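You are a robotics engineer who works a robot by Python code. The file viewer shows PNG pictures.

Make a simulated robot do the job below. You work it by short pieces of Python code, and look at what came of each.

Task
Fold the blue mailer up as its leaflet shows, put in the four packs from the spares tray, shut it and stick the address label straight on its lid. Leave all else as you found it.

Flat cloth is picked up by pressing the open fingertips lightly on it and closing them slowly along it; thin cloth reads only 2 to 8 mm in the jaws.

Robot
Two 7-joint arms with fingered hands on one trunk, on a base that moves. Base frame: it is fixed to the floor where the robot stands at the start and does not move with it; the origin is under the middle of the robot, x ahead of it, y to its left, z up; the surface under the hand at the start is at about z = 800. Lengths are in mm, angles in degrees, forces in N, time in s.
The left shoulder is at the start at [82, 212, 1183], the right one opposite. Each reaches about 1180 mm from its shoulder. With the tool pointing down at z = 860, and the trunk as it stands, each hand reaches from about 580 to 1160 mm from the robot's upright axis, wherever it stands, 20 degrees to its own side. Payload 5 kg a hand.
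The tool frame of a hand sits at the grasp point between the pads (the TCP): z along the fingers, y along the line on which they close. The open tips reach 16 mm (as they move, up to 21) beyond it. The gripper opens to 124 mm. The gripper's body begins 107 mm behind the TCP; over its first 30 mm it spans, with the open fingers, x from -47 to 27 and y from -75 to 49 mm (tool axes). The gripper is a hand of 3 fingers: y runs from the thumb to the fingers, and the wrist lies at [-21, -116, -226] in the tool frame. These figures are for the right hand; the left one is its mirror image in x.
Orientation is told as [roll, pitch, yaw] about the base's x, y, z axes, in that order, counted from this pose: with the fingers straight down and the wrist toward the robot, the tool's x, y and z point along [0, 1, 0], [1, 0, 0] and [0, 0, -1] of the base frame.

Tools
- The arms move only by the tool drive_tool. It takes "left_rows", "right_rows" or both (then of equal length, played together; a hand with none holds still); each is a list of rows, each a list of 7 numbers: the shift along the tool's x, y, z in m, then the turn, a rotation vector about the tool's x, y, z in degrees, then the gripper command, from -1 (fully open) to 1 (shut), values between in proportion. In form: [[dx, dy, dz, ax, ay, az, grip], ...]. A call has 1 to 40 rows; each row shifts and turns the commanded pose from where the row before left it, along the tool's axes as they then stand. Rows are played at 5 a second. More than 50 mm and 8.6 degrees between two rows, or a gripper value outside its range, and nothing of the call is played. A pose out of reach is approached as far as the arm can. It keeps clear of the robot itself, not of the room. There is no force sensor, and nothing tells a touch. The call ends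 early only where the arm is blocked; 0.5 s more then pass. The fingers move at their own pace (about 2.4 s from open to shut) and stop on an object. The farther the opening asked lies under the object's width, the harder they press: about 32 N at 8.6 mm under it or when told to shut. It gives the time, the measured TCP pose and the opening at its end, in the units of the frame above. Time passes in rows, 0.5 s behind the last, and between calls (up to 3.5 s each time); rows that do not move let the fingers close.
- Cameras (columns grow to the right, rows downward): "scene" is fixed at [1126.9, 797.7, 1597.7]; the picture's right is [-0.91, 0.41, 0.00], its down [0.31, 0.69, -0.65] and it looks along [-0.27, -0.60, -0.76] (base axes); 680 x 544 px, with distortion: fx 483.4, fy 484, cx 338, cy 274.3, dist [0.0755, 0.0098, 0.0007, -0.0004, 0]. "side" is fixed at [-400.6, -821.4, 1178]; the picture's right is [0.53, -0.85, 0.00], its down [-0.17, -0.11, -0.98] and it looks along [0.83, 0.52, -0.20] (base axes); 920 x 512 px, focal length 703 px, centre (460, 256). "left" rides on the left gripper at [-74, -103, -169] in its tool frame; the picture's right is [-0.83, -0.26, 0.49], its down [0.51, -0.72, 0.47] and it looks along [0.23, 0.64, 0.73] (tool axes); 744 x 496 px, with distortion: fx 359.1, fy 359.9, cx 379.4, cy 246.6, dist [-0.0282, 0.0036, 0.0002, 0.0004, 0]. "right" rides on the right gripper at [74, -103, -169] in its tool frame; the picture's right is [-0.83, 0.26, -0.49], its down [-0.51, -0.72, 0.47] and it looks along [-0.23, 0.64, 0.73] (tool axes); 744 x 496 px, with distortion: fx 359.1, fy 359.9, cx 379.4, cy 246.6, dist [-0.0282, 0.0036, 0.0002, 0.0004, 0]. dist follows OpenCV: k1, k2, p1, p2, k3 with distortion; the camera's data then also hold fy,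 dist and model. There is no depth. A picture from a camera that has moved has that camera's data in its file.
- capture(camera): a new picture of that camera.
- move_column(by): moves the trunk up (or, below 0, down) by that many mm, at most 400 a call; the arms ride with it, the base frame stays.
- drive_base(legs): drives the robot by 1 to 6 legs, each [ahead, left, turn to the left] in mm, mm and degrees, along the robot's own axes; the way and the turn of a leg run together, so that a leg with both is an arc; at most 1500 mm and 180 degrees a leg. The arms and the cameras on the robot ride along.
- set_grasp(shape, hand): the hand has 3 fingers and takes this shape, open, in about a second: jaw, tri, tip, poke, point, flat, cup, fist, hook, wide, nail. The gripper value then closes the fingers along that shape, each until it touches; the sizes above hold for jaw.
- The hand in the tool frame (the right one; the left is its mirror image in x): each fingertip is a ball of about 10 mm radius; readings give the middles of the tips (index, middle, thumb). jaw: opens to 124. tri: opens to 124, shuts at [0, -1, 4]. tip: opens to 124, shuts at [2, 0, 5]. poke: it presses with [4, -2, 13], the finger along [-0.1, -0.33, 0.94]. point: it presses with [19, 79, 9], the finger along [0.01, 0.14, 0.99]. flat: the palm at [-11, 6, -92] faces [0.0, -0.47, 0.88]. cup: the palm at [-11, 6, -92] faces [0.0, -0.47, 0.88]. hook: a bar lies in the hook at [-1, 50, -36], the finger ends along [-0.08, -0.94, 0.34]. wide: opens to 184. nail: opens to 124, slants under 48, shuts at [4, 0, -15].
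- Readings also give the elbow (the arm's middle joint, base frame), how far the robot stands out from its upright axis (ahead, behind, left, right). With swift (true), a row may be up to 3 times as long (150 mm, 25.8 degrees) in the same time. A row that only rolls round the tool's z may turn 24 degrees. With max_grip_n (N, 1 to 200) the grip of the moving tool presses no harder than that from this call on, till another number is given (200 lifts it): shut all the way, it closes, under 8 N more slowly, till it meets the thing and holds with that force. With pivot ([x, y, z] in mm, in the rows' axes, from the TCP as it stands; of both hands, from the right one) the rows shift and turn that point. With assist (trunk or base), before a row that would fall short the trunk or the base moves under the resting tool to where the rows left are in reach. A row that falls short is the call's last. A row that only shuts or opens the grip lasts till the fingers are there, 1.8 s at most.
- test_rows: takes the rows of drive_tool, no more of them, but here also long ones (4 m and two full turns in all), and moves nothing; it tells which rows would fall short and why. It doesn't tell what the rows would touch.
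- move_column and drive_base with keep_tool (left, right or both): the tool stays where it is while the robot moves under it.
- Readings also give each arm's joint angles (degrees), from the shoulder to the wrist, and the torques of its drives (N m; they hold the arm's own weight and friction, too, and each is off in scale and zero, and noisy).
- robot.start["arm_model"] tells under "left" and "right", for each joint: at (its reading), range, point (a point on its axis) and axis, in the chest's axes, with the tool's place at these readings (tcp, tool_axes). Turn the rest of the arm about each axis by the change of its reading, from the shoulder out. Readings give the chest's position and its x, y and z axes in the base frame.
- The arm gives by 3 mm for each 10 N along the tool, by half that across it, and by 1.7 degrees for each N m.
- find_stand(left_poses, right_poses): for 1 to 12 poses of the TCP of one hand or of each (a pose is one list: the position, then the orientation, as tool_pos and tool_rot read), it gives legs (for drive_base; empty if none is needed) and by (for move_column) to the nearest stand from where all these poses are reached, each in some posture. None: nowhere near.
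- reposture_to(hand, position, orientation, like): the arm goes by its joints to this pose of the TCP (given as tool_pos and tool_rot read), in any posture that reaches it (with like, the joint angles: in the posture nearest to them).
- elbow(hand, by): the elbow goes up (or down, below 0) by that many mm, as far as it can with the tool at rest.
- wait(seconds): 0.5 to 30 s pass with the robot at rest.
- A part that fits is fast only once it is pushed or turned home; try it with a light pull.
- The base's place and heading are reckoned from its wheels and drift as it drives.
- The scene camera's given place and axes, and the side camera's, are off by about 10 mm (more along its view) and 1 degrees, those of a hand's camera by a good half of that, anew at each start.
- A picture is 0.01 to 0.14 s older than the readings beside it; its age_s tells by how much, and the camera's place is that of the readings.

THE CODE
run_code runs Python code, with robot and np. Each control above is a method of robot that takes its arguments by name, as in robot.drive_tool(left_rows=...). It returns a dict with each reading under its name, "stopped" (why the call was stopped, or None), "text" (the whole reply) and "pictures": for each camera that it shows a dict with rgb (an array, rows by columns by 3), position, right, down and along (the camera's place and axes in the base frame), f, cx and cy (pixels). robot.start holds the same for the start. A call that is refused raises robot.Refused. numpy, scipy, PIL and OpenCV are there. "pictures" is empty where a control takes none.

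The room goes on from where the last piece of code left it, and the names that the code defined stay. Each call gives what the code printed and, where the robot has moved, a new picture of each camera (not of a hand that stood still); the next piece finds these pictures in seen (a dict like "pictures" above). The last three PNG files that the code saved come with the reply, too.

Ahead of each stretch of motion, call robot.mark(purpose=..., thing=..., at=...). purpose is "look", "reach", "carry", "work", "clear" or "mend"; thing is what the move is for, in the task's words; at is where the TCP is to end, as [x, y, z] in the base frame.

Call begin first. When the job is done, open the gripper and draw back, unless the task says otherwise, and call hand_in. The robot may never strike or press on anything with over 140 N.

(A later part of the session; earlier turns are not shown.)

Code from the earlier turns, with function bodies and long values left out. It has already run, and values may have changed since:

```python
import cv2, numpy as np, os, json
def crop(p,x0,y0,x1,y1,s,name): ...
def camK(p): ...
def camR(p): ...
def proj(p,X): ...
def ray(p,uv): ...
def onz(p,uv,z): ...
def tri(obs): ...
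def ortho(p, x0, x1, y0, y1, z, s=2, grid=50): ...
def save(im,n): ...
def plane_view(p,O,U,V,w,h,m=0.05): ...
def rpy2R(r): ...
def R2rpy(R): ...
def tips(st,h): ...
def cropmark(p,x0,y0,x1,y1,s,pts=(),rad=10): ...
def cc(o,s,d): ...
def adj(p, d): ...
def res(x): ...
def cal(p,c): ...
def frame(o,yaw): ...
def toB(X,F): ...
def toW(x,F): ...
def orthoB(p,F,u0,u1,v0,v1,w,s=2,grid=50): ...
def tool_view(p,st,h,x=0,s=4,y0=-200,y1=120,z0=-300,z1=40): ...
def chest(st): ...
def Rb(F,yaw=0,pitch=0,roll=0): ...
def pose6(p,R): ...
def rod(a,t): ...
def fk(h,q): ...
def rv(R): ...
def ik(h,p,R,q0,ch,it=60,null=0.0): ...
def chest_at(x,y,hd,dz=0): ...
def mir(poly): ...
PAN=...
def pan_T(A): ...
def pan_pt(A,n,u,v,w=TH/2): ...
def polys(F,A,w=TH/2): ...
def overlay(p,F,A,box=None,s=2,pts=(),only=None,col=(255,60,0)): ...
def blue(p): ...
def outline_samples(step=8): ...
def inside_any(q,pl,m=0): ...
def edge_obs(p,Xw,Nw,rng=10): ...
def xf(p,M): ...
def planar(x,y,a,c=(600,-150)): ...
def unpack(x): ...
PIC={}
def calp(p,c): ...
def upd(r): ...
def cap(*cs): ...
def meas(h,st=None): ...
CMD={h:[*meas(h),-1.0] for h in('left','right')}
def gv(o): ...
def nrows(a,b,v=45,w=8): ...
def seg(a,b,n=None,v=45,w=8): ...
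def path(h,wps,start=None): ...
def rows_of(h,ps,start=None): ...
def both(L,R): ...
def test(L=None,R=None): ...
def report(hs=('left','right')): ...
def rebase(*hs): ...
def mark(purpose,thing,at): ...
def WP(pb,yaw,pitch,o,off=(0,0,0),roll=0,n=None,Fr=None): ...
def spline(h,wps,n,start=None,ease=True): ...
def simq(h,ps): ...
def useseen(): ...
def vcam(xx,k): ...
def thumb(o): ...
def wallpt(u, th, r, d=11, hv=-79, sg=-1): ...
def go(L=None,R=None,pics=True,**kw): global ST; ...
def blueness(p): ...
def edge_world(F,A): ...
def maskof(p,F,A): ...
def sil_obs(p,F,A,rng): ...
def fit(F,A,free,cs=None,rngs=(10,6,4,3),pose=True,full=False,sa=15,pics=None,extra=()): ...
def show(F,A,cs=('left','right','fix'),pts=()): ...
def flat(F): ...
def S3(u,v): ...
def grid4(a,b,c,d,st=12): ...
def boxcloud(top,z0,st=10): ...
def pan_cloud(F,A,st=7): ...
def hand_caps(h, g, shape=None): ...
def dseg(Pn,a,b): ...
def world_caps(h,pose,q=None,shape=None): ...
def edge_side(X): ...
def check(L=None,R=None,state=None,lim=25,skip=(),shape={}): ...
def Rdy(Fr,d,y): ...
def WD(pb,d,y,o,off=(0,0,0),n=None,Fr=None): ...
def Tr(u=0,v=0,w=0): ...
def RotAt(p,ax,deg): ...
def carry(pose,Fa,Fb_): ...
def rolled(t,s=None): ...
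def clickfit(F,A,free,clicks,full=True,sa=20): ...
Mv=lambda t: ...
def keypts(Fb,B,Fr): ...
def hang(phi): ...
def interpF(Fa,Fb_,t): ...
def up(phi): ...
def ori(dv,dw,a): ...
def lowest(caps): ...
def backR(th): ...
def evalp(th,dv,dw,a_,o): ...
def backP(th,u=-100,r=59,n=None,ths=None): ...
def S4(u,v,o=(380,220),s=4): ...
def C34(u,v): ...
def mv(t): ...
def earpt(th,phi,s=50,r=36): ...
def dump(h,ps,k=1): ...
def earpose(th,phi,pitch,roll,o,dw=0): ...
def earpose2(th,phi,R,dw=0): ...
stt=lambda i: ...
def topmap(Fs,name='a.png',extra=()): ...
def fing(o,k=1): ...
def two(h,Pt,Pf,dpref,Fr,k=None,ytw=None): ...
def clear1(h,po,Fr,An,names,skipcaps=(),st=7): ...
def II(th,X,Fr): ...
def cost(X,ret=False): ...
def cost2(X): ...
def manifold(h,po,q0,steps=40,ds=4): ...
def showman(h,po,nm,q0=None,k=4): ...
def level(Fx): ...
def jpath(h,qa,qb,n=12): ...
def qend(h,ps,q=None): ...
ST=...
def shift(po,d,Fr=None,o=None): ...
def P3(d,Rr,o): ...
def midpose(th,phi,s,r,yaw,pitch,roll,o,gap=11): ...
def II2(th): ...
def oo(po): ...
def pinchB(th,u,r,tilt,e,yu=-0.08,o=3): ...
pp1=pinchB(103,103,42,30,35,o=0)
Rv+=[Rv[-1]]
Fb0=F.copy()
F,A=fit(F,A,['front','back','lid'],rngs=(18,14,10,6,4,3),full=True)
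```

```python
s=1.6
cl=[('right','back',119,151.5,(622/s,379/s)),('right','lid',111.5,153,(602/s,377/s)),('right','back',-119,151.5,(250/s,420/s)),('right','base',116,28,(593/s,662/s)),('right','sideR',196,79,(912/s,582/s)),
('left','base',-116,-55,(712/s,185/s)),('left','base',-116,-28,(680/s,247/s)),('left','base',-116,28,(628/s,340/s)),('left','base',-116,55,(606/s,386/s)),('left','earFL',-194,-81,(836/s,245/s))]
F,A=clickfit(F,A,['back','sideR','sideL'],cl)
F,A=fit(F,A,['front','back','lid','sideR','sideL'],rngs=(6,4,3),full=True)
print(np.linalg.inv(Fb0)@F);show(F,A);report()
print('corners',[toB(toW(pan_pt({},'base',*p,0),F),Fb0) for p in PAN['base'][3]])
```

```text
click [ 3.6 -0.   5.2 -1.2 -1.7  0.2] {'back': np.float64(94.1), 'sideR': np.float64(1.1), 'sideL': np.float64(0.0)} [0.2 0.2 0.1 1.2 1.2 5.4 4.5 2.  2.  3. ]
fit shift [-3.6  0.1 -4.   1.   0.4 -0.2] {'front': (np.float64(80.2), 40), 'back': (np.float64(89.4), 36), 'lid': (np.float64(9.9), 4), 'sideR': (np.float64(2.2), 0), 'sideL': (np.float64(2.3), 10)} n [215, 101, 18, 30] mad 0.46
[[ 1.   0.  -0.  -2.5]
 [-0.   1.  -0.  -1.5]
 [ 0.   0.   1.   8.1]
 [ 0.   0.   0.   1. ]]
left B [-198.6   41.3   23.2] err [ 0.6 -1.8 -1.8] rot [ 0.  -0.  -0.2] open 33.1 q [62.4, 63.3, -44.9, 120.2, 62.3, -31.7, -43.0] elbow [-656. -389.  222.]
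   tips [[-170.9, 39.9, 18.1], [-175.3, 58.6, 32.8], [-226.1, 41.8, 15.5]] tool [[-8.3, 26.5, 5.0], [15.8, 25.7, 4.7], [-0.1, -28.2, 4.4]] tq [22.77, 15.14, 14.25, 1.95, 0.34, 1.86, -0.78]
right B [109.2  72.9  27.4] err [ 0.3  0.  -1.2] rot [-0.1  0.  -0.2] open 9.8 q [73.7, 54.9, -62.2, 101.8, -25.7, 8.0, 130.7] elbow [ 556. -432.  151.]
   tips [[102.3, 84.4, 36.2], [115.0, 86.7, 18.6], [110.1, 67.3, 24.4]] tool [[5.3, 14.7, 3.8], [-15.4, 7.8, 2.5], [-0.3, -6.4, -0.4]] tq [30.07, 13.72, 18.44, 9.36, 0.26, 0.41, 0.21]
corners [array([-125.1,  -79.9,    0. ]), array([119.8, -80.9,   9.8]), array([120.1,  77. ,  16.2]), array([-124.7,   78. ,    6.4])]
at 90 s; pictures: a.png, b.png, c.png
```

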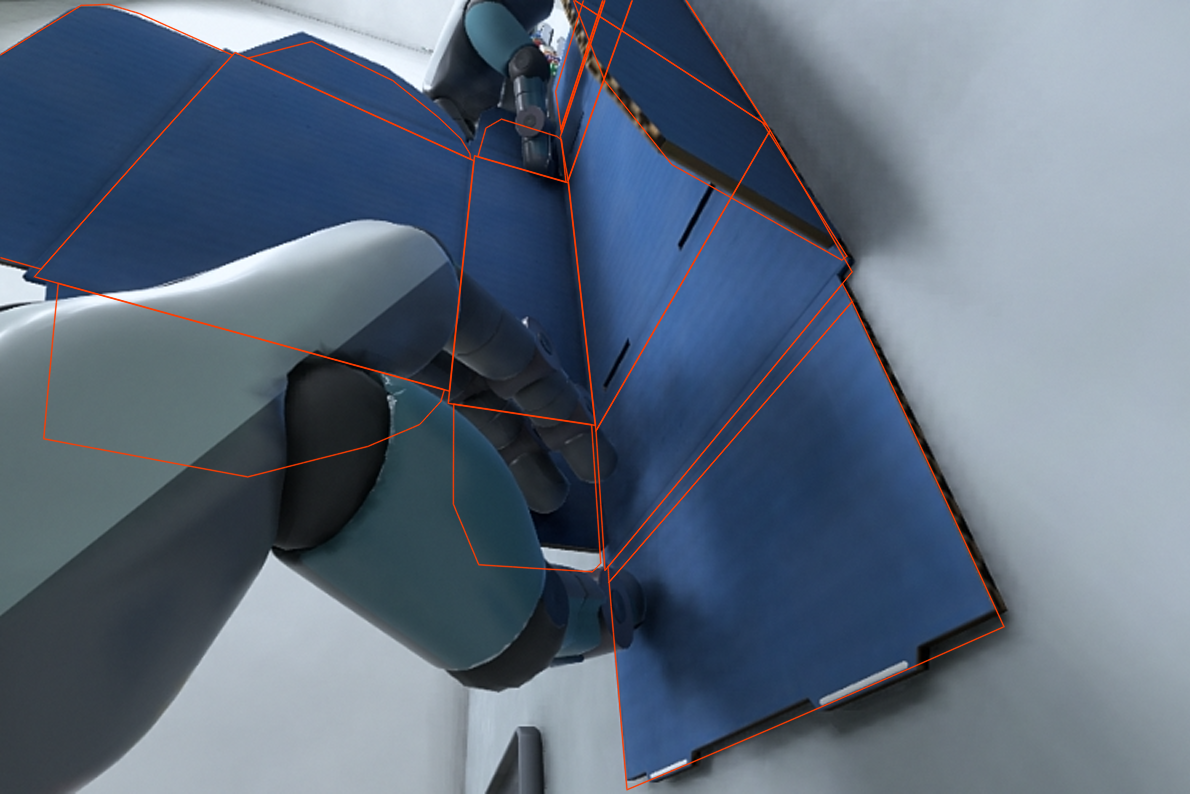

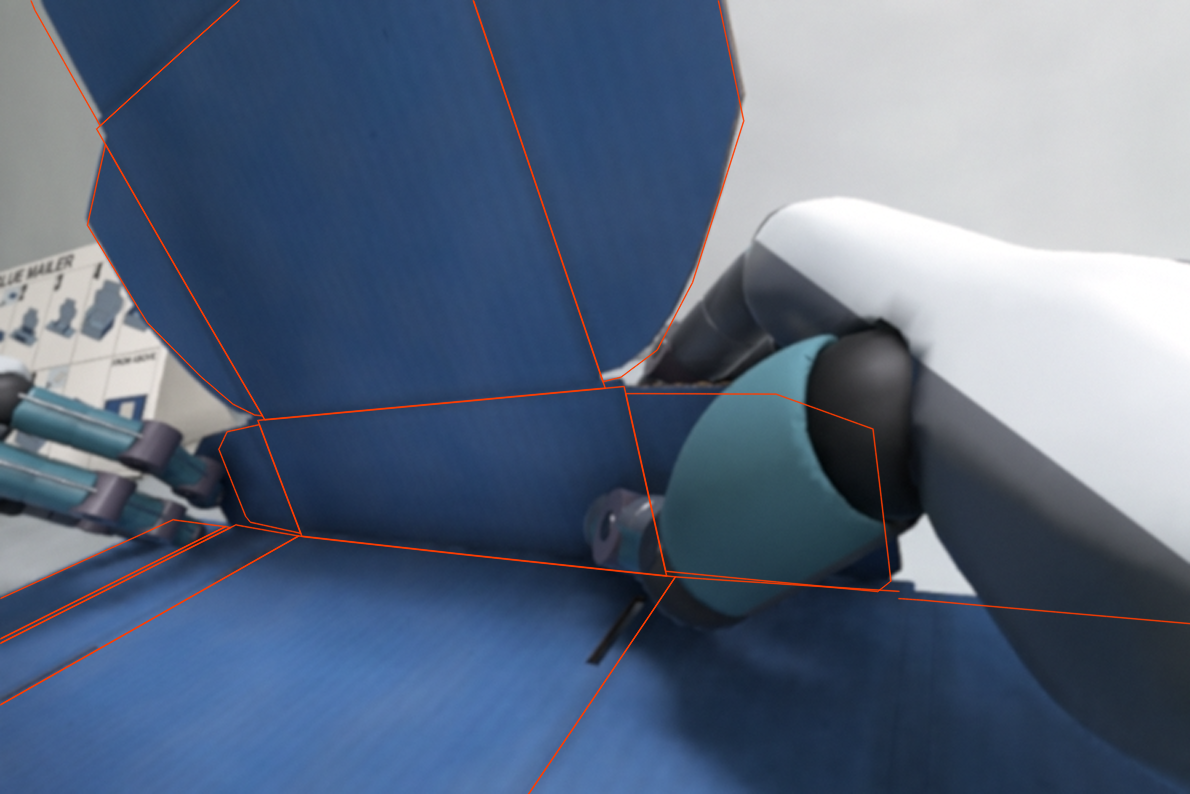

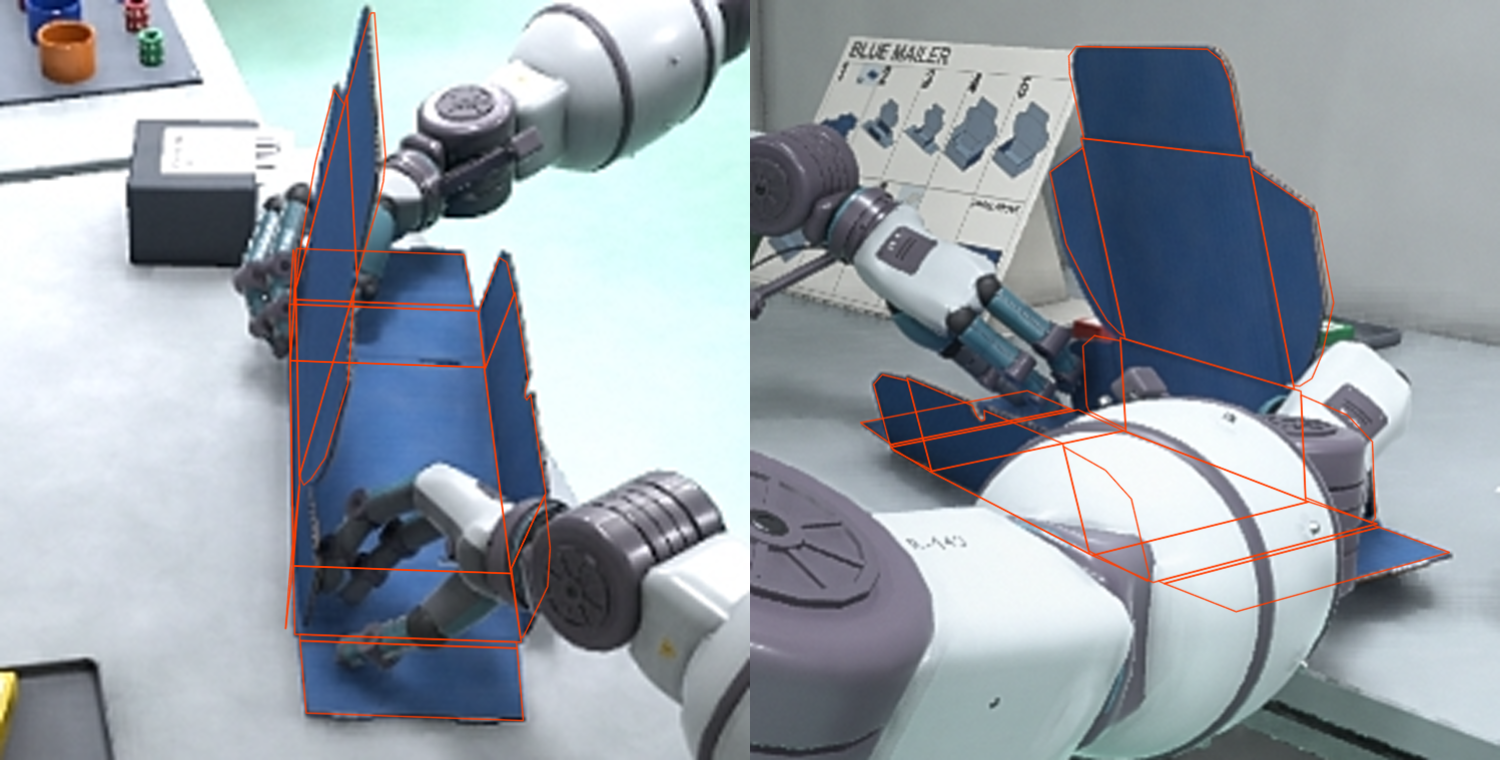

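```python
A.update(sideR=0,sideL=0,lid=1)
F,A=clickfit(F,A,['back'],cl)
print('corners',[toB(toW(pan_pt({},'base',*p,0),F),Fb0) for p in PAN['base'][3]])
Ftilt=F.copy();F=level(F)
print(toB(CMD['right'][0],Ftilt),toB(tips(ST,'right'),Ftilt))
def pinchB(th,u,r,tilt,e,yu=0.08,o=3):
    sg=np.sign(u);a=np.radians(tilt);y_=np.array([-sg*abs(yu),np.cos(a),np.sin(a)]);y_/=np.linalg.norm(y_)
    up=np.cross([1,0,0],y_);up/=np.linalg.norm(up);ax=np.cross(y_,up);e=np.radians(e)
    d=-sg*np.cos(e)*ax-np.sin(e)*up
    return WD(wallpt(u,th,r,0,79,1),d,y_,o,off=(0,-1,3))
rl=carry(tuple(CMD['right']),Ftilt,F@RotAt([0,79,1],[1,0,0],4));rl=shift(rl,(0,0,-1.5))
Rl_=seg(tuple(CMD['right']),rl,3)
lp=pinchB(98,-103,49,30,32,o=70)
La=spline('left',[shift(tuple(CMD['left']),(-30,-10,22),o=42),shift(lp,(-140,-22,22),o=66),shift(lp,(-112,0,12),o=70),shift(lp,(-55,0,5),o=70),lp],12)
dump(0,Rl_);dump(0,La)
check(La,Rl_,(F,dict(A,back=98,earBL=12)));test(La,Rl_)
wr=rl[0]+rl[1]@[-21,-116,-226];print(toB(wr,F),edge_side(wr))
```

```text
click [ 3.5  0.4  4.  -1.  -0.5  0.3] {'back': np.float64(94.3)} [0.3 0.4 0.3 1.8 1.4 5.1 4.2 2.3 1.7 3.1]
corners [array([-121.3,  -80.3,    4.5]), array([123.4, -80.1,  16.4]), array([123.1,  77.9,  20. ]), array([-121.6,   77.7,    8.2])]
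[105.9  71.4  25. ] [[ 99.4  82.9  32.8]
 [112.   85.5  15.1]
 [107.   65.9  20.7]]
0 [105.   70.5  37. ] d [-82.  24. -51.] y [-7. 86. 51.] g 1.0
1 [105.4  70.1  29.9] d [-83.  25. -50.] y [-6. 85. 53.] g 1.0
2 [105.9  69.8  22.9] d [-84.  25. -48.] y [-5. 84. 54.] g 1.0
0 [-227.2   34.4   43.9] d [ 10.  65. -76.] y [98.  7. 19.] g 0.37
1 [-234.    33.5   50.6] d [ 12.  63. -77.] y [97.  9. 22.] g 0.31
2 [-235.3   35.    54. ] d [ 16.  59. -79.] y [95. 14. 29.] g 0.29
3 [-236.4   36.3   57.4] d [ 21.  54. -81.] y [91. 19. 36.] g 0.26
4 [-237.4   37.4   60.6] d [ 27.  49. -83.] y [87. 25. 43.] g 0.23
5 [-238.3   38.3   63.5] d [ 33.  45. -83.] y [81. 32. 49.] g 0.2
6 [-239.1   39.1   66. ] d [ 40.  40. -83.] y [74. 40. 54.] g 0.17
7 [-239.7   39.9   68.2] d [ 47.  35. -81.] y [66. 47. 58.] g 0.14
8 [-240.4   40.7   70. ] d [ 54.  31. -78.] y [57. 55. 61.] g 0.11
9 [-241.    41.7   71.3] d [ 61.  28. -75.] y [48. 62. 62.] g 0.07
10 [-241.8   43.    72.3] d [ 67.  25. -70.] y [38. 69. 62.] g 0.04
11 [-242.7   44.7   73. ] d [ 73.  23. -64.] y [29. 75. 60.] g 0.01
12 [-243.7   46.8   73.3] d [ 79.  21. -58.] y [20. 80. 56.] g -0.02
13 [-245.    49.4   73.5] d [ 83.  21. -52.] y [11. 85. 52.] g -0.05
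14 [-228.5   65.4   66.7] d [ 85.  21. -49.] y [ 8. 86. 50.] g -0.11
15 [-194.    75.6   59.9] d [ 85.  21. -49.] y [ 8. 86. 50.] g -0.13
16 [-159.7   72.4   56.4] d [ 85.  21. -49.] y [ 8. 86. 50.] g -0.13
17 [-130.5   72.4   53.6] d [ 85.  21. -49.] y [ 8. 86. 50.] g -0.13
18 [-105.5   72.4   51.5] d [ 85.  21. -49.] y [ 8. 86. 50.] g -0.13
  near ('left', 'mid', 'earBL') 1.0 row 0
  near ('right', 'idx', 'lid') 7.4 row 0
  near ('right', 'thb', 'back') 3.6 row 0
  near ('right', 'palm', 'wingR') 5.6 row 0
  near ('right', 'idx', 'back') -6.8 row 2
  near ('right', 'idx', 'earBR') 2.2 row 2
  near ('right', 'mid', 'back') 0.2 row 2
  near ('right', 'mid', 'earBR') 3.4 row 2
  near ('right', 'wrist', 'table') -15.8 row 2
  near ('right', 'flange', 'table') 9.8 row 2
  near ('right', 'wrist', 'innerR') -3.8 row 2
  near ('right', 'mid', 'base') 6.3 row 2
  near ('right', 'mid', 'table') 5.9 row 2
  near ('right', 'thb', 'base') 4.0 row 2
  near ('right', 'thb', 'sideR') 4.2 row 2
  near ('right', 'thb', 'table') 5.5 row 2
  near ('right', 'palm', 'earBR') 3.9 row 2
  near ('right', 'palm', 'table') 20.5 row 2
  near ('left', 'wrist', 'table') 20.7 row 18
  near ('left', 'palm', 'wingL') 4.4 row 18
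  joints {'left': (22, 0, array([ 62.,  67., -44., 122.,  67., -30., -44.])), 'right': (43, 0, array([ 70.,  54., -58., 101., -26.,  10., 129.]))} {'left': array([ 69.,  58., -60., 110., 131.,   6., -24.]), 'right': array([ 64.,  51., -51.,  99., -25.,  13., 124.])}
19 rows: every row is in reach
left fingertips at the last pose, as now bent (base frame): [[672.0, -90.0, 869.0], [687.0, -83.0, 852.0], [637.0, -62.0, 837.0]]
right fingertips at the last pose, as now bent (base frame): [[580.0, -259.0, 834.0], [578.0, -273.0, 818.0], [563.0, -259.0, 822.0]]
[313.7 -74.7  53.6] -15.03421019691687
at 90 s; pictures: scene, side
```

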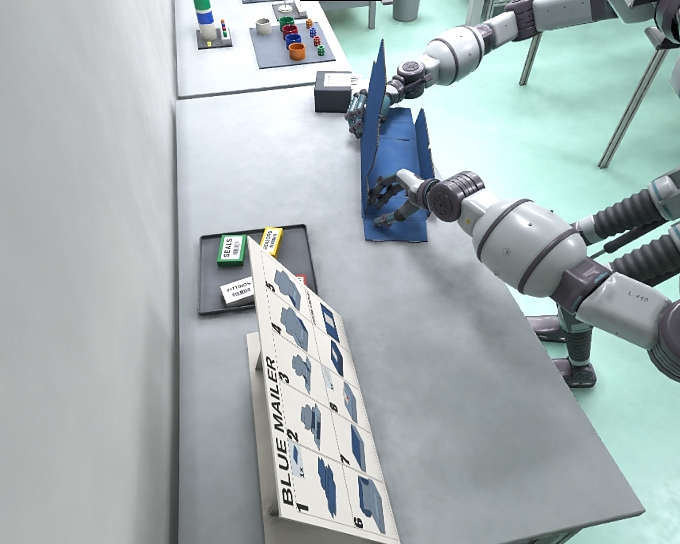

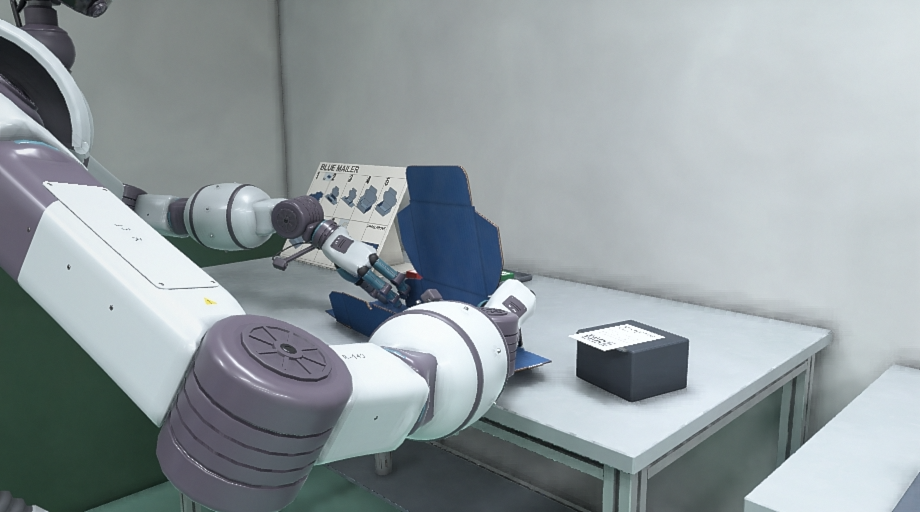

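```python
lp=pinchB(97,-103,54,28,32,o=104)
La=spline('left',[shift(tuple(CMD['left']),(-32,-14,24),o=44),shift(lp,(-142,-18,18),o=104)],12)
check(La,None,(Ftilt,dict(A,back=95,earBL=15)))
mark('reach','blue mailer: left end of the back wall',lp[0])
go(La,None)
```

```text
near ('left', 'mid', 'earBL') -0.9 row 0
  near ('right', 'idx', 'earBR') 3.2 row 0
  near ('right', 'idx', 'back') -7.2 row 0
  near ('right', 'mid', 'base') 7.6 row 0
  near ('right', 'mid', 'back') 0.6 row 0
  near ('right', 'mid', 'earBR') 3.8 row 0
  near ('right', 'thb', 'base') 6.7 row 0
  near ('right', 'thb', 'back') 5.5 row 0
  near ('right', 'palm', 'earBR') 5.1 row 0
  near ('right', 'wrist', 'innerR') 6.2 row 0
  near ('right', 'wrist', 'table') 22.0 row 0
  joints {'left': (22, 0, array([ 62.,  68., -44., 122.,  66., -30., -44.]))} {'left': array([ 43.,  64., -26., 109., 134., -12., -27.]), 'right': array([ 74.,  55., -62., 102., -26.,   8., 131.])}
t 94.1
left B [-246.7   52.1   74.6] err [ 0.7 -2.6  0. ] rot [ 0.1  0.3 -0.4] open 105.7 q [42.0, 63.1, -25.3, 109.6, 132.4, -13.3, -26.0] elbow [-680. -464.  155.]
   tips [[-232.3, 103.1, 107.2], [-245.5, 113.7, 89.2], [-249.1, -2.4, 43.3]] tool [[-8.8, 61.4, 5.1], [15.9, 61.1, 5.0], [-0.1, -62.8, 3.7]] tq [20.67, 22.46, 14.61, 3.6, 0.74, 0.9, -0.91]
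right B [104.7  70.8  43. ] err [ 0.2 -0.  -1. ] rot [-0.   0.3 -0.2] open 5.2 q [73.3, 54.7, -61.8, 101.6, -25.7, 8.3, 130.5] elbow [ 544. -438.  165.]
   tips [[94.1, 78.1, 52.9], [111.4, 84.0, 35.0], [103.3, 63.8, 40.6]] tool [[9.6, 12.0, 5.2], [-15.2, 6.9, 1.8], [2.3, -7.2, 0.7]] tq [29.97, 14.6, 16.83, 9.2, 0.17, 0.14, 0.12]
at 94 s; pictures: scene, right, left, side
```

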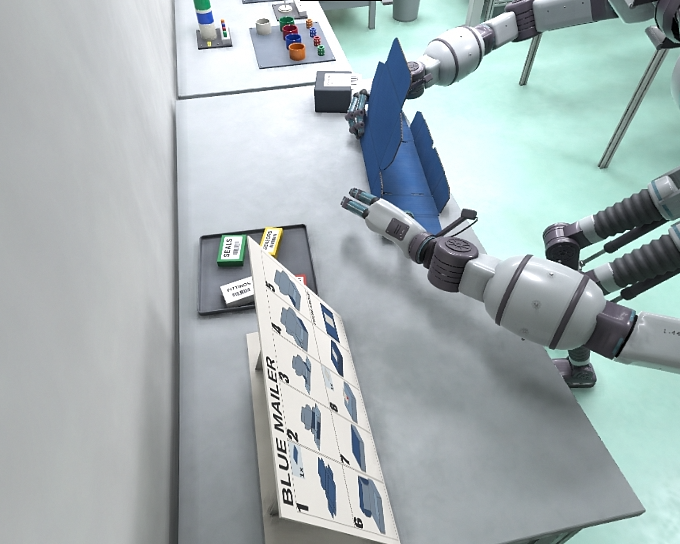

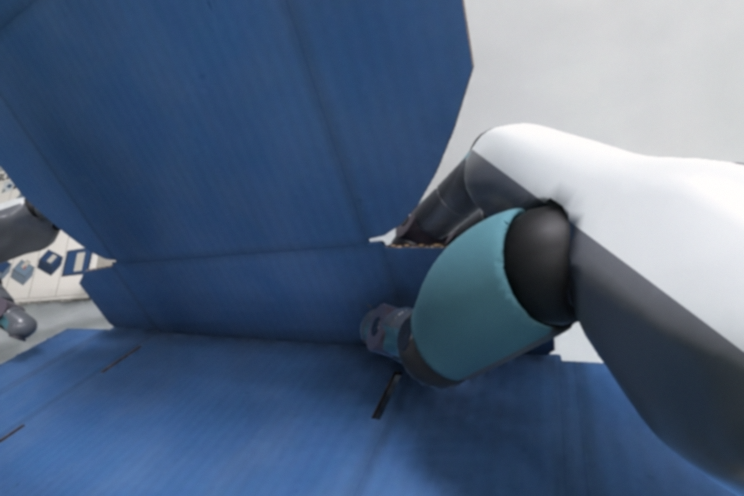

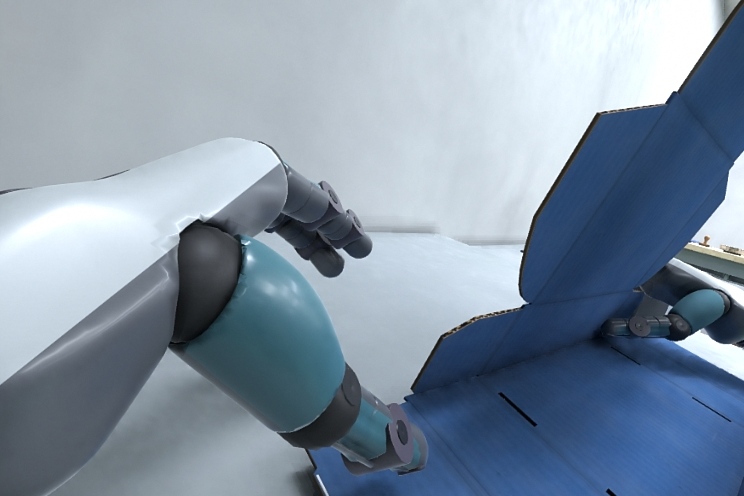

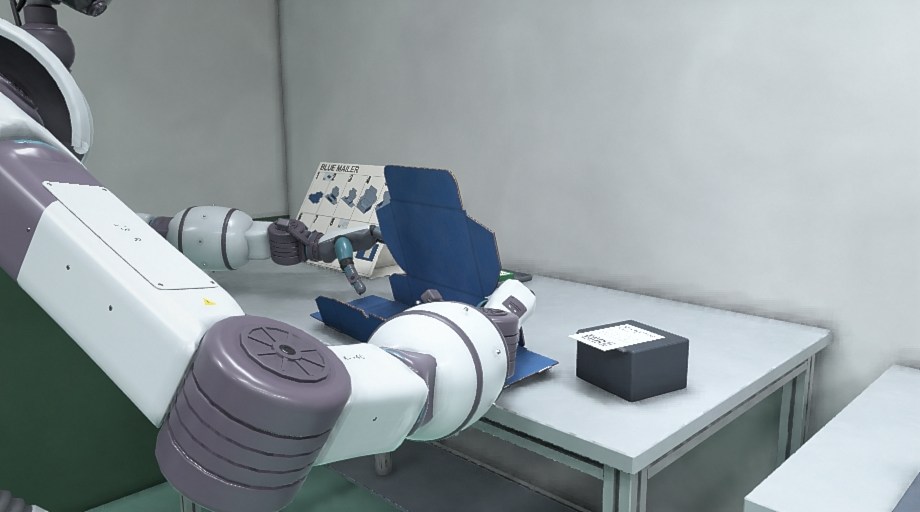

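```python
cap()
F=Ftilt.copy();A.update(earBL=25)
F,A=fit(F,A,['back','lid'],cs=['right','scene','side'],rngs=(6,4,3),full=True)
show(F,A);report()
```

```text
fit shift [ 1.4 -5.8  4.   0.1  1.1  2.1] {'back': (np.float64(85.2), 34), 'lid': (np.float64(24.4), 17)} n [7, 96, 46] mad 1.08
left B [-243.7   68.9   64.1] err [ 0.6 -2.6  0.1] rot [ 0.1  0.3 -0.4] open 105.7 q [42.0, 63.1, -25.3, 109.6, 132.4, -13.3, -26.0] elbow [-694. -428.  169.]
   tips [[-226.5, 120.0, 95.0], [-239.8, 130.7, 77.2], [-249.1, 13.8, 34.2]] tool [[-8.8, 61.4, 5.1], [15.9, 61.1, 5.0], [-0.1, -62.8, 3.7]] tq [20.67, 22.46, 14.61, 3.6, 0.74, 0.9, -0.91]
right B [107.   73.3  22. ] err [ 0.2 -0.  -1. ] rot [-0.   0.3 -0.2] open 5.2 q [73.3, 54.7, -61.8, 101.6, -25.7, 8.3, 130.5] elbow [ 530. -450.  144.]
   tips [[97.0, 81.2, 32.0], [114.0, 86.0, 13.5], [105.4, 66.2, 19.9]] tool [[9.6, 12.0, 5.2], [-15.2, 6.9, 1.8], [2.3, -7.2, 0.7]] tq [29.97, 14.6, 16.83, 9.2, 0.17, 0.14, 0.12]
at 94 s; pictures: a.png, b.png, c.png
```

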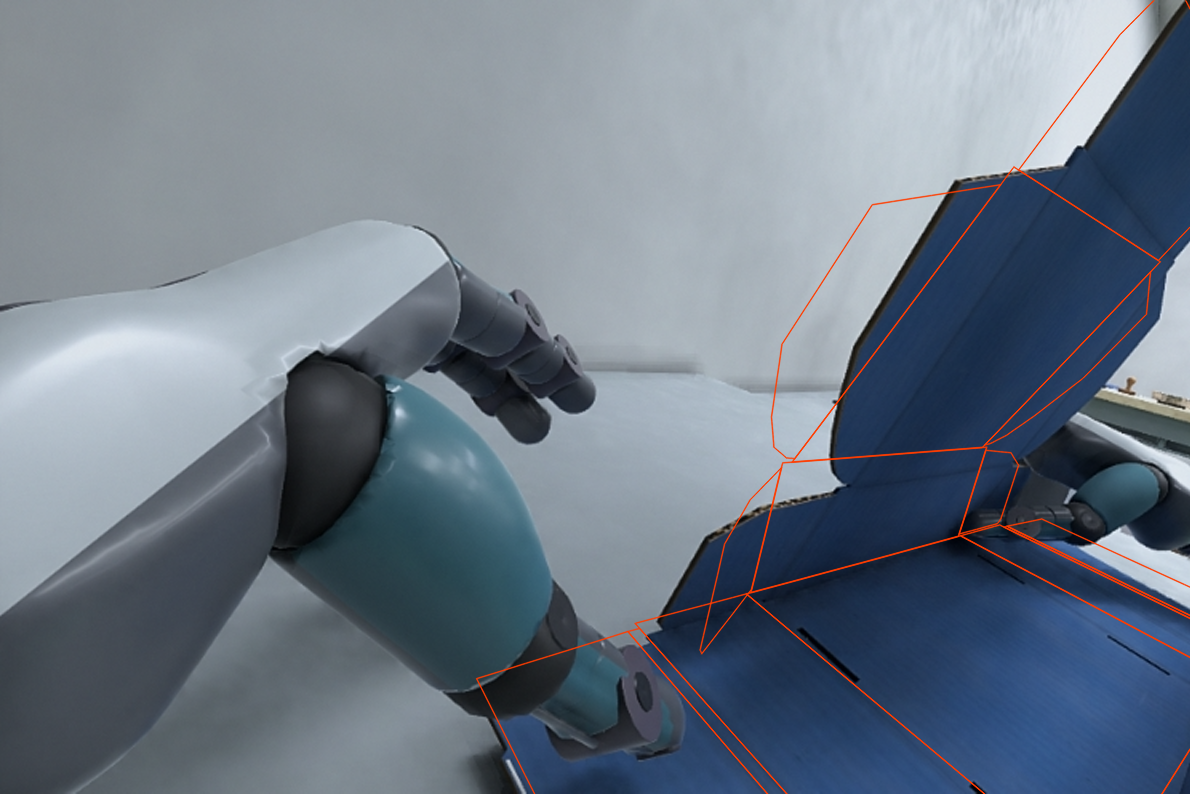

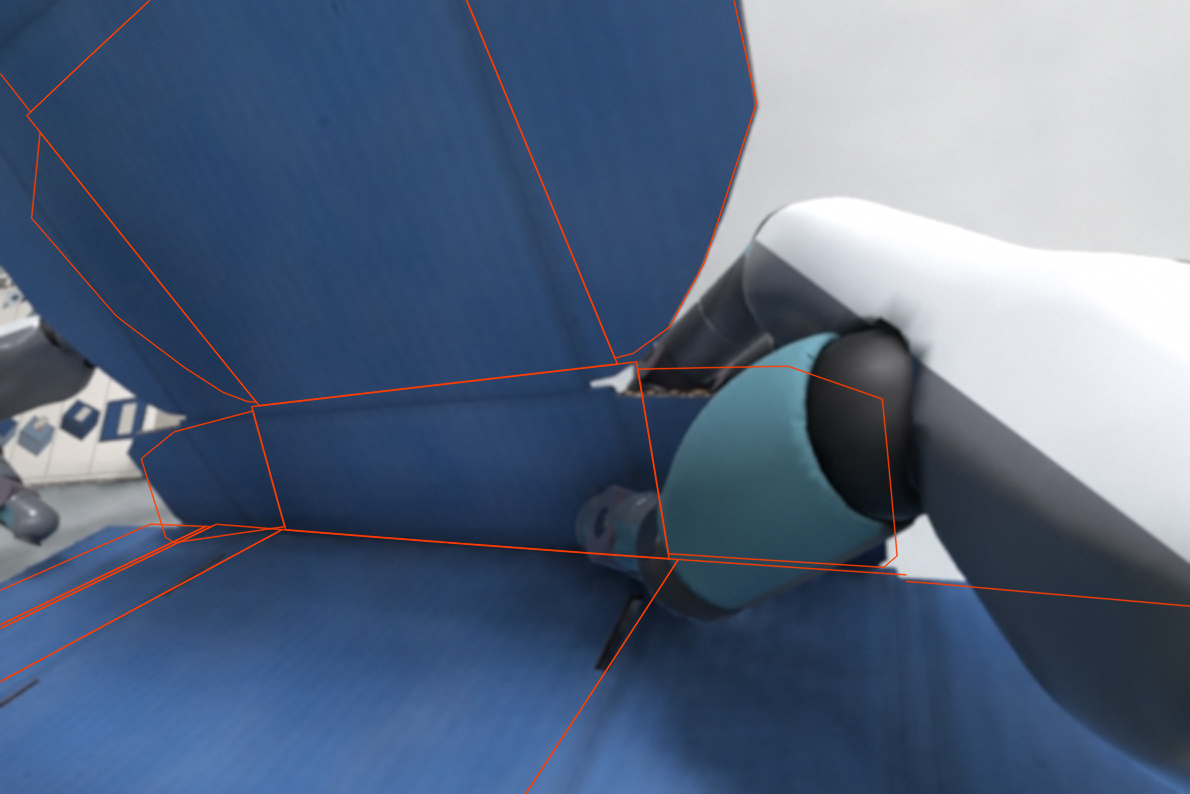

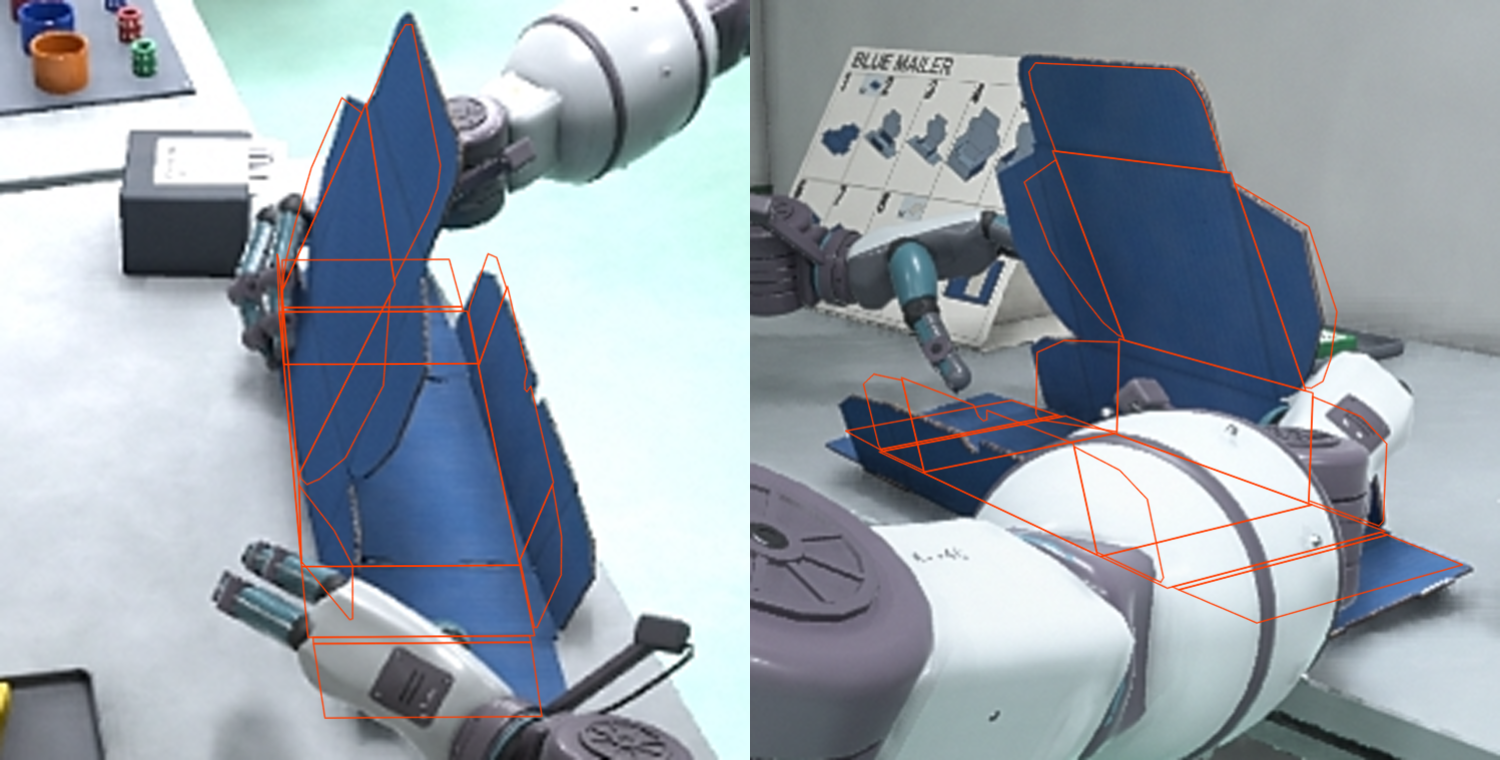

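```python
s=1.6
cl=[('right','back',119,151.5,(614/s,389/s)),('right','lid',111.5,153,(591/s,385/s)),('right','lid',-111.5,153,(185/s,418/s)),('right','base',116,28,(601/s,668/s)),('right','sideR',196,79,(897/s,570/s)),
('left','base',-116,55,(801/s,629/s)),('left','base',-116,28,(857/s,680/s)),('left','base',116,-28,(1110/s,637/s)),('left','base',116,-55,(1167/s,673/s)),('left','base',116,28,(1022/s,581/s)),('left','lid',-111.5,153,(848/s,486/s)),('left','wingL',-175.5,276,(957/s,182/s)),('left','wingL',-175.5,219,(857/s,345/s)),('left','lid',-111.5,306,(1078/s,148/s)),('left','earBL',-169,145,(710/s,537/s)),('left','earBL',-194,85,(660/s,620/s))]
A.update(back=100,lid=3,earBL=3)
F,A=clickfit(Ftilt,A,['back','lid','earBL'],cl)
F,A=fit(F,A,['back','lid','earBL'],rngs=(4,3),full=True,extra=[(PIC[c],n,u,v,np.array(uv)) for c,n,u,v,uv in cl])
Flv=level(F)
print('corners',[toB(toW(pan_pt({},'base',*p,0),F),Flv) for p in PAN['base'][3]],[round(float(edge_side(toW(pan_pt({},'base',*p),F)))) for p in PAN['base'][3]]);print(np.degrees(np.arctan2(F[1,0],F[0,0])))
show(F,A);report()
```

```text
click [  2.7 -10.6  -2.6   5.8   3.    5.3] {'back': np.float64(96.3), 'lid': np.float64(1.0), 'earBL': np.float64(-2.3)} [ 2.   1.7  4.2  0.3  2.4  4.2  2.5  1.1  3.1  0.7  1.7  1.9  1.8  1.  33.8  0.4]
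fit shift [-0.6  0.7  0.   0.5  0.1  0.1] {'back': (np.float64(98.4), 30), 'lid': (np.float64(-1.9), 6), 'earBL': (np.float64(-1.5), 30)} n [171, 108, 23, 31] mad 0.55
corners [array([-122.5,  -78.3,   -0.9]), array([122.5, -78.3,  -0.3]), array([122.5,  78.3,  20.3]), array([-122.5,   78.3,   19.7])] [55, 24, 180, 210]
-110.06221874575141
left B [-241.4   94.2   53.6] err [ 0.5 -2.6  0.4] rot [ 0.2  0.2 -0.5] open 105.7 q [42.0, 63.1, -25.3, 109.6, 132.4, -13.3, -26.0] elbow [-724. -361.  196.]
   tips [[-221.9, 147.4, 79.5], [-234.0, 156.8, 60.1], [-249.2, 36.5, 29.7]] tool [[-8.8, 61.4, 5.1], [15.9, 61.1, 5.0], [-0.1, -62.8, 3.7]] tq [20.67, 22.46, 14.61, 3.6, 0.74, 0.9, -0.91]
right B [110.1  74.   23.6] err [ 0.2 -0.1 -1. ] rot [ 0.   0.3 -0.3] open 5.2 q [73.3, 54.7, -61.8, 101.6, -25.7, 8.3, 130.5] elbow [ 497. -456.  216.]
   tips [[100.3, 83.5, 32.3], [118.0, 85.3, 14.0], [108.0, 66.8, 22.1]] tool [[9.6, 12.0, 5.2], [-15.2, 6.9, 1.8], [2.3, -7.2, 0.7]] tq [29.97, 14.6, 16.83, 9.2, 0.17, 0.14, 0.12]
at 94 s; pictures: a.png, b.png, c.png
```

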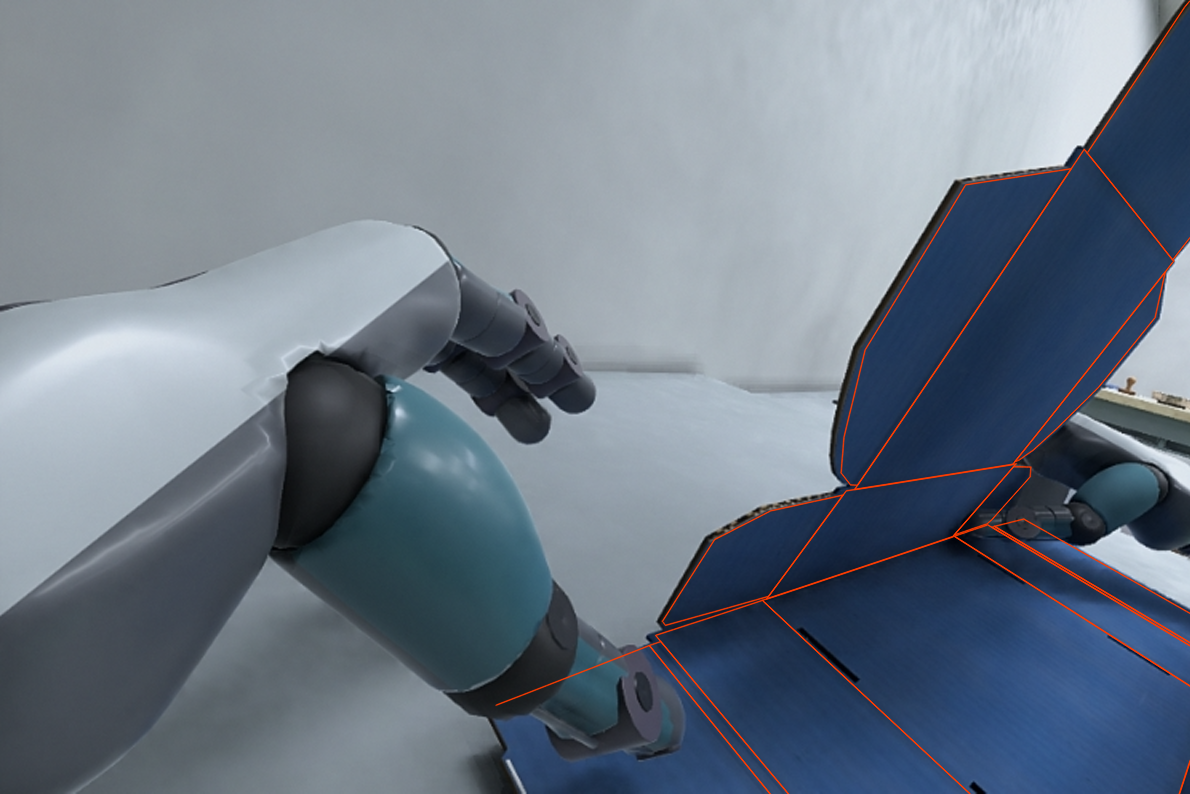

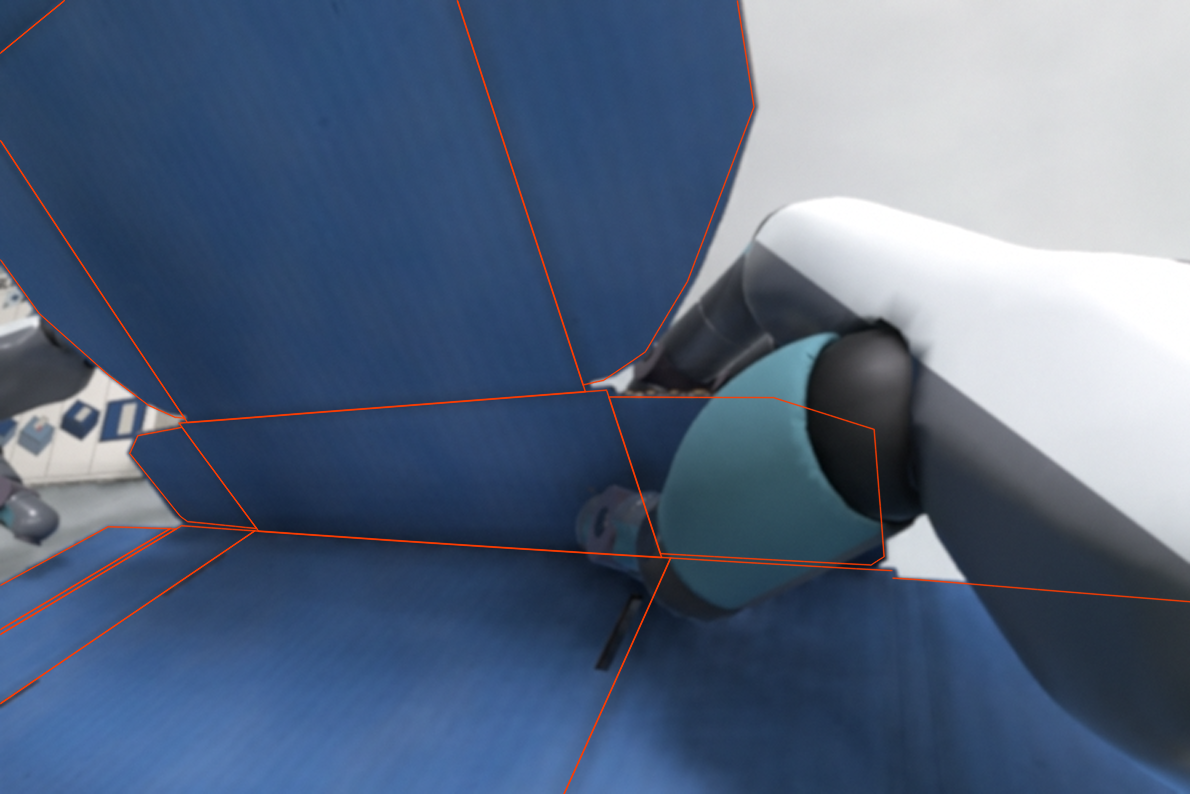

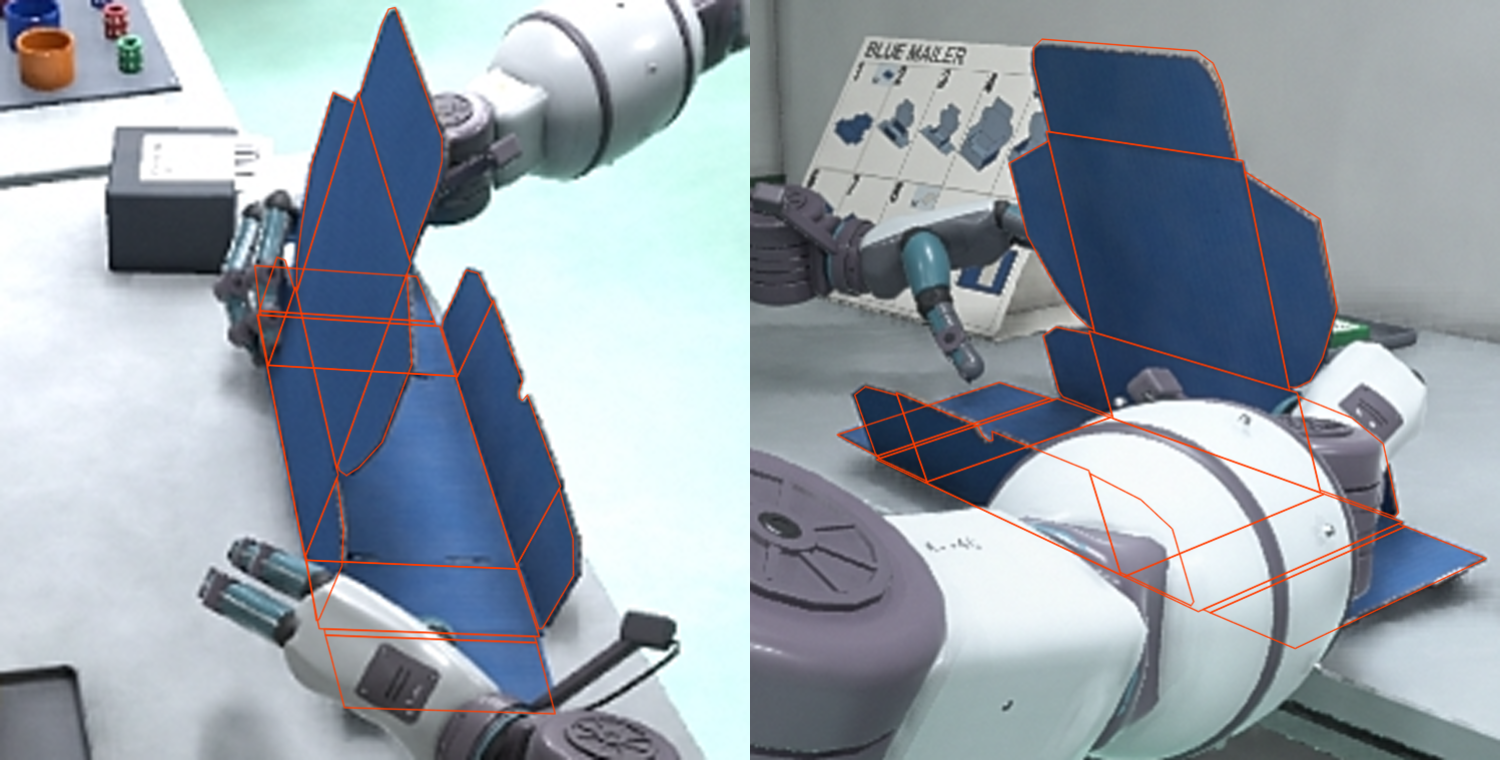

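```python
Ftilt=F.copy();F=level(F)
c0=tuple(CMD['right'])
Rv=[shift(c0,(0,1,-5)),shift(c0,(0,2,-10)),shift(c0,(0,3,-10),o=20),shift(c0,(0,5,-8),o=32),shift(c0,(0,7,-5),o=44)]
check(None,Rv)
mark('clear','blue mailer: let the back wall go',Rv[-1][0])
go(None,Rv)
```

```text
near ('right', 'wrist', 'table') 12.0 row 1
  joints {'right': (42, 4, array([ 74.,  54., -62., 100., -26.,   9., 130.]))} {'left': array([ 42.,  63., -25., 110., 132., -13., -26.]), 'right': array([ 74.,  54., -62., 100., -26.,   9., 130.])}
t 95.9
left B [-241.3   86.4   74.4] err [ 0.7 -2.6 -0.2] rot [ 0.2  0.3 -0.4] open 105.7 q [42.0, 63.1, -25.3, 109.6, 132.4, -13.4, -26.0] elbow [-724. -384.  155.]
   tips [[-222.0, 135.8, 107.0], [-234.0, 147.6, 89.0], [-249.1, 32.4, 43.1]] tool [[-8.8, 61.4, 5.1], [15.9, 61.1, 5.0], [-0.1, -62.8, 3.7]] tq [20.16, 22.7, 15.28, 3.58, 0.76, 0.97, -0.94]
right B [110.3  77.5  39.5] err [0.4 0.2 0.5] rot [ 0.   0.1 -0. ] open 34.1 q [73.7, 53.8, -62.0, 100.1, -25.5, 9.0, 130.2] elbow [ 491. -478.  162.]
   tips [[101.1, 100.0, 59.4], [115.9, 106.6, 38.5], [107.8, 53.2, 23.6]] tool [[10.5, 29.3, 3.7], [-15.5, 24.8, 5.1], [0.0, -29.0, 2.8]] tq [29.98, 13.77, 17.89, 9.29, 0.4, 0.27, 0.19]
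at 96 s; pictures: scene, right, side
```

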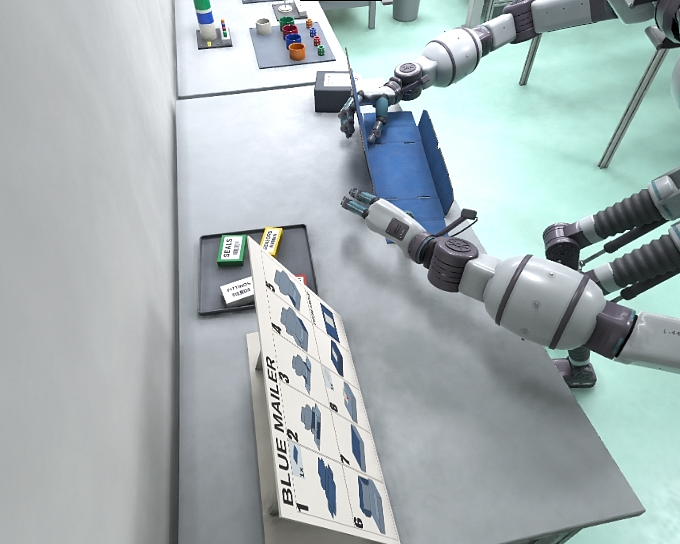

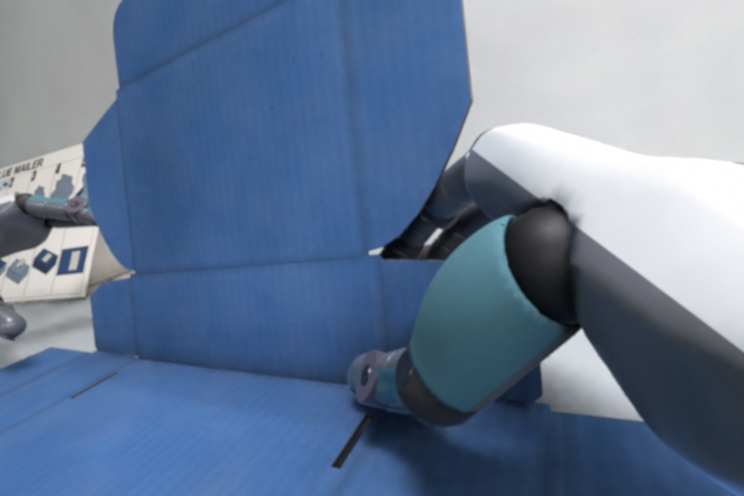

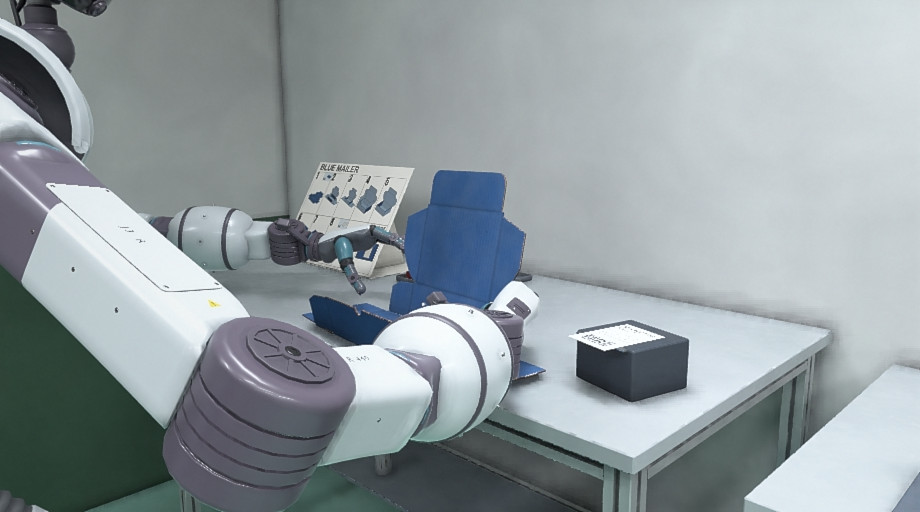

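```python
cap()
A.update(back=88)
show(F,A);report()
```

```text
left B [-241.3   86.4   74.4] err [ 0.7 -2.6 -0.2] rot [ 0.2  0.3 -0.4] open 105.7 q [42.0, 63.1, -25.3, 109.6, 132.4, -13.4, -26.0] elbow [-724. -384.  155.]
   tips [[-222.0, 135.8, 107.0], [-234.0, 147.6, 89.0], [-249.1, 32.4, 43.1]] tool [[-8.8, 61.4, 5.1], [15.9, 61.1, 5.0], [-0.1, -62.8, 3.7]] tq [20.16, 22.7, 15.28, 3.58, 0.76, 0.97, -0.94]
right B [110.3  77.5  39.5] err [0.4 0.2 0.5] rot [ 0.   0.1 -0. ] open 34.1 q [73.7, 53.8, -62.0, 100.1, -25.5, 9.0, 130.2] elbow [ 491. -478.  162.]
   tips [[101.1, 100.0, 59.4], [115.9, 106.6, 38.5], [107.8, 53.2, 23.6]] tool [[10.5, 29.3, 3.7], [-15.5, 24.8, 5.1], [0.0, -29.0, 2.8]] tq [29.98, 13.77, 17.89, 9.29, 0.4, 0.27, 0.19]
at 96 s; pictures: a.png, b.png, c.png
```

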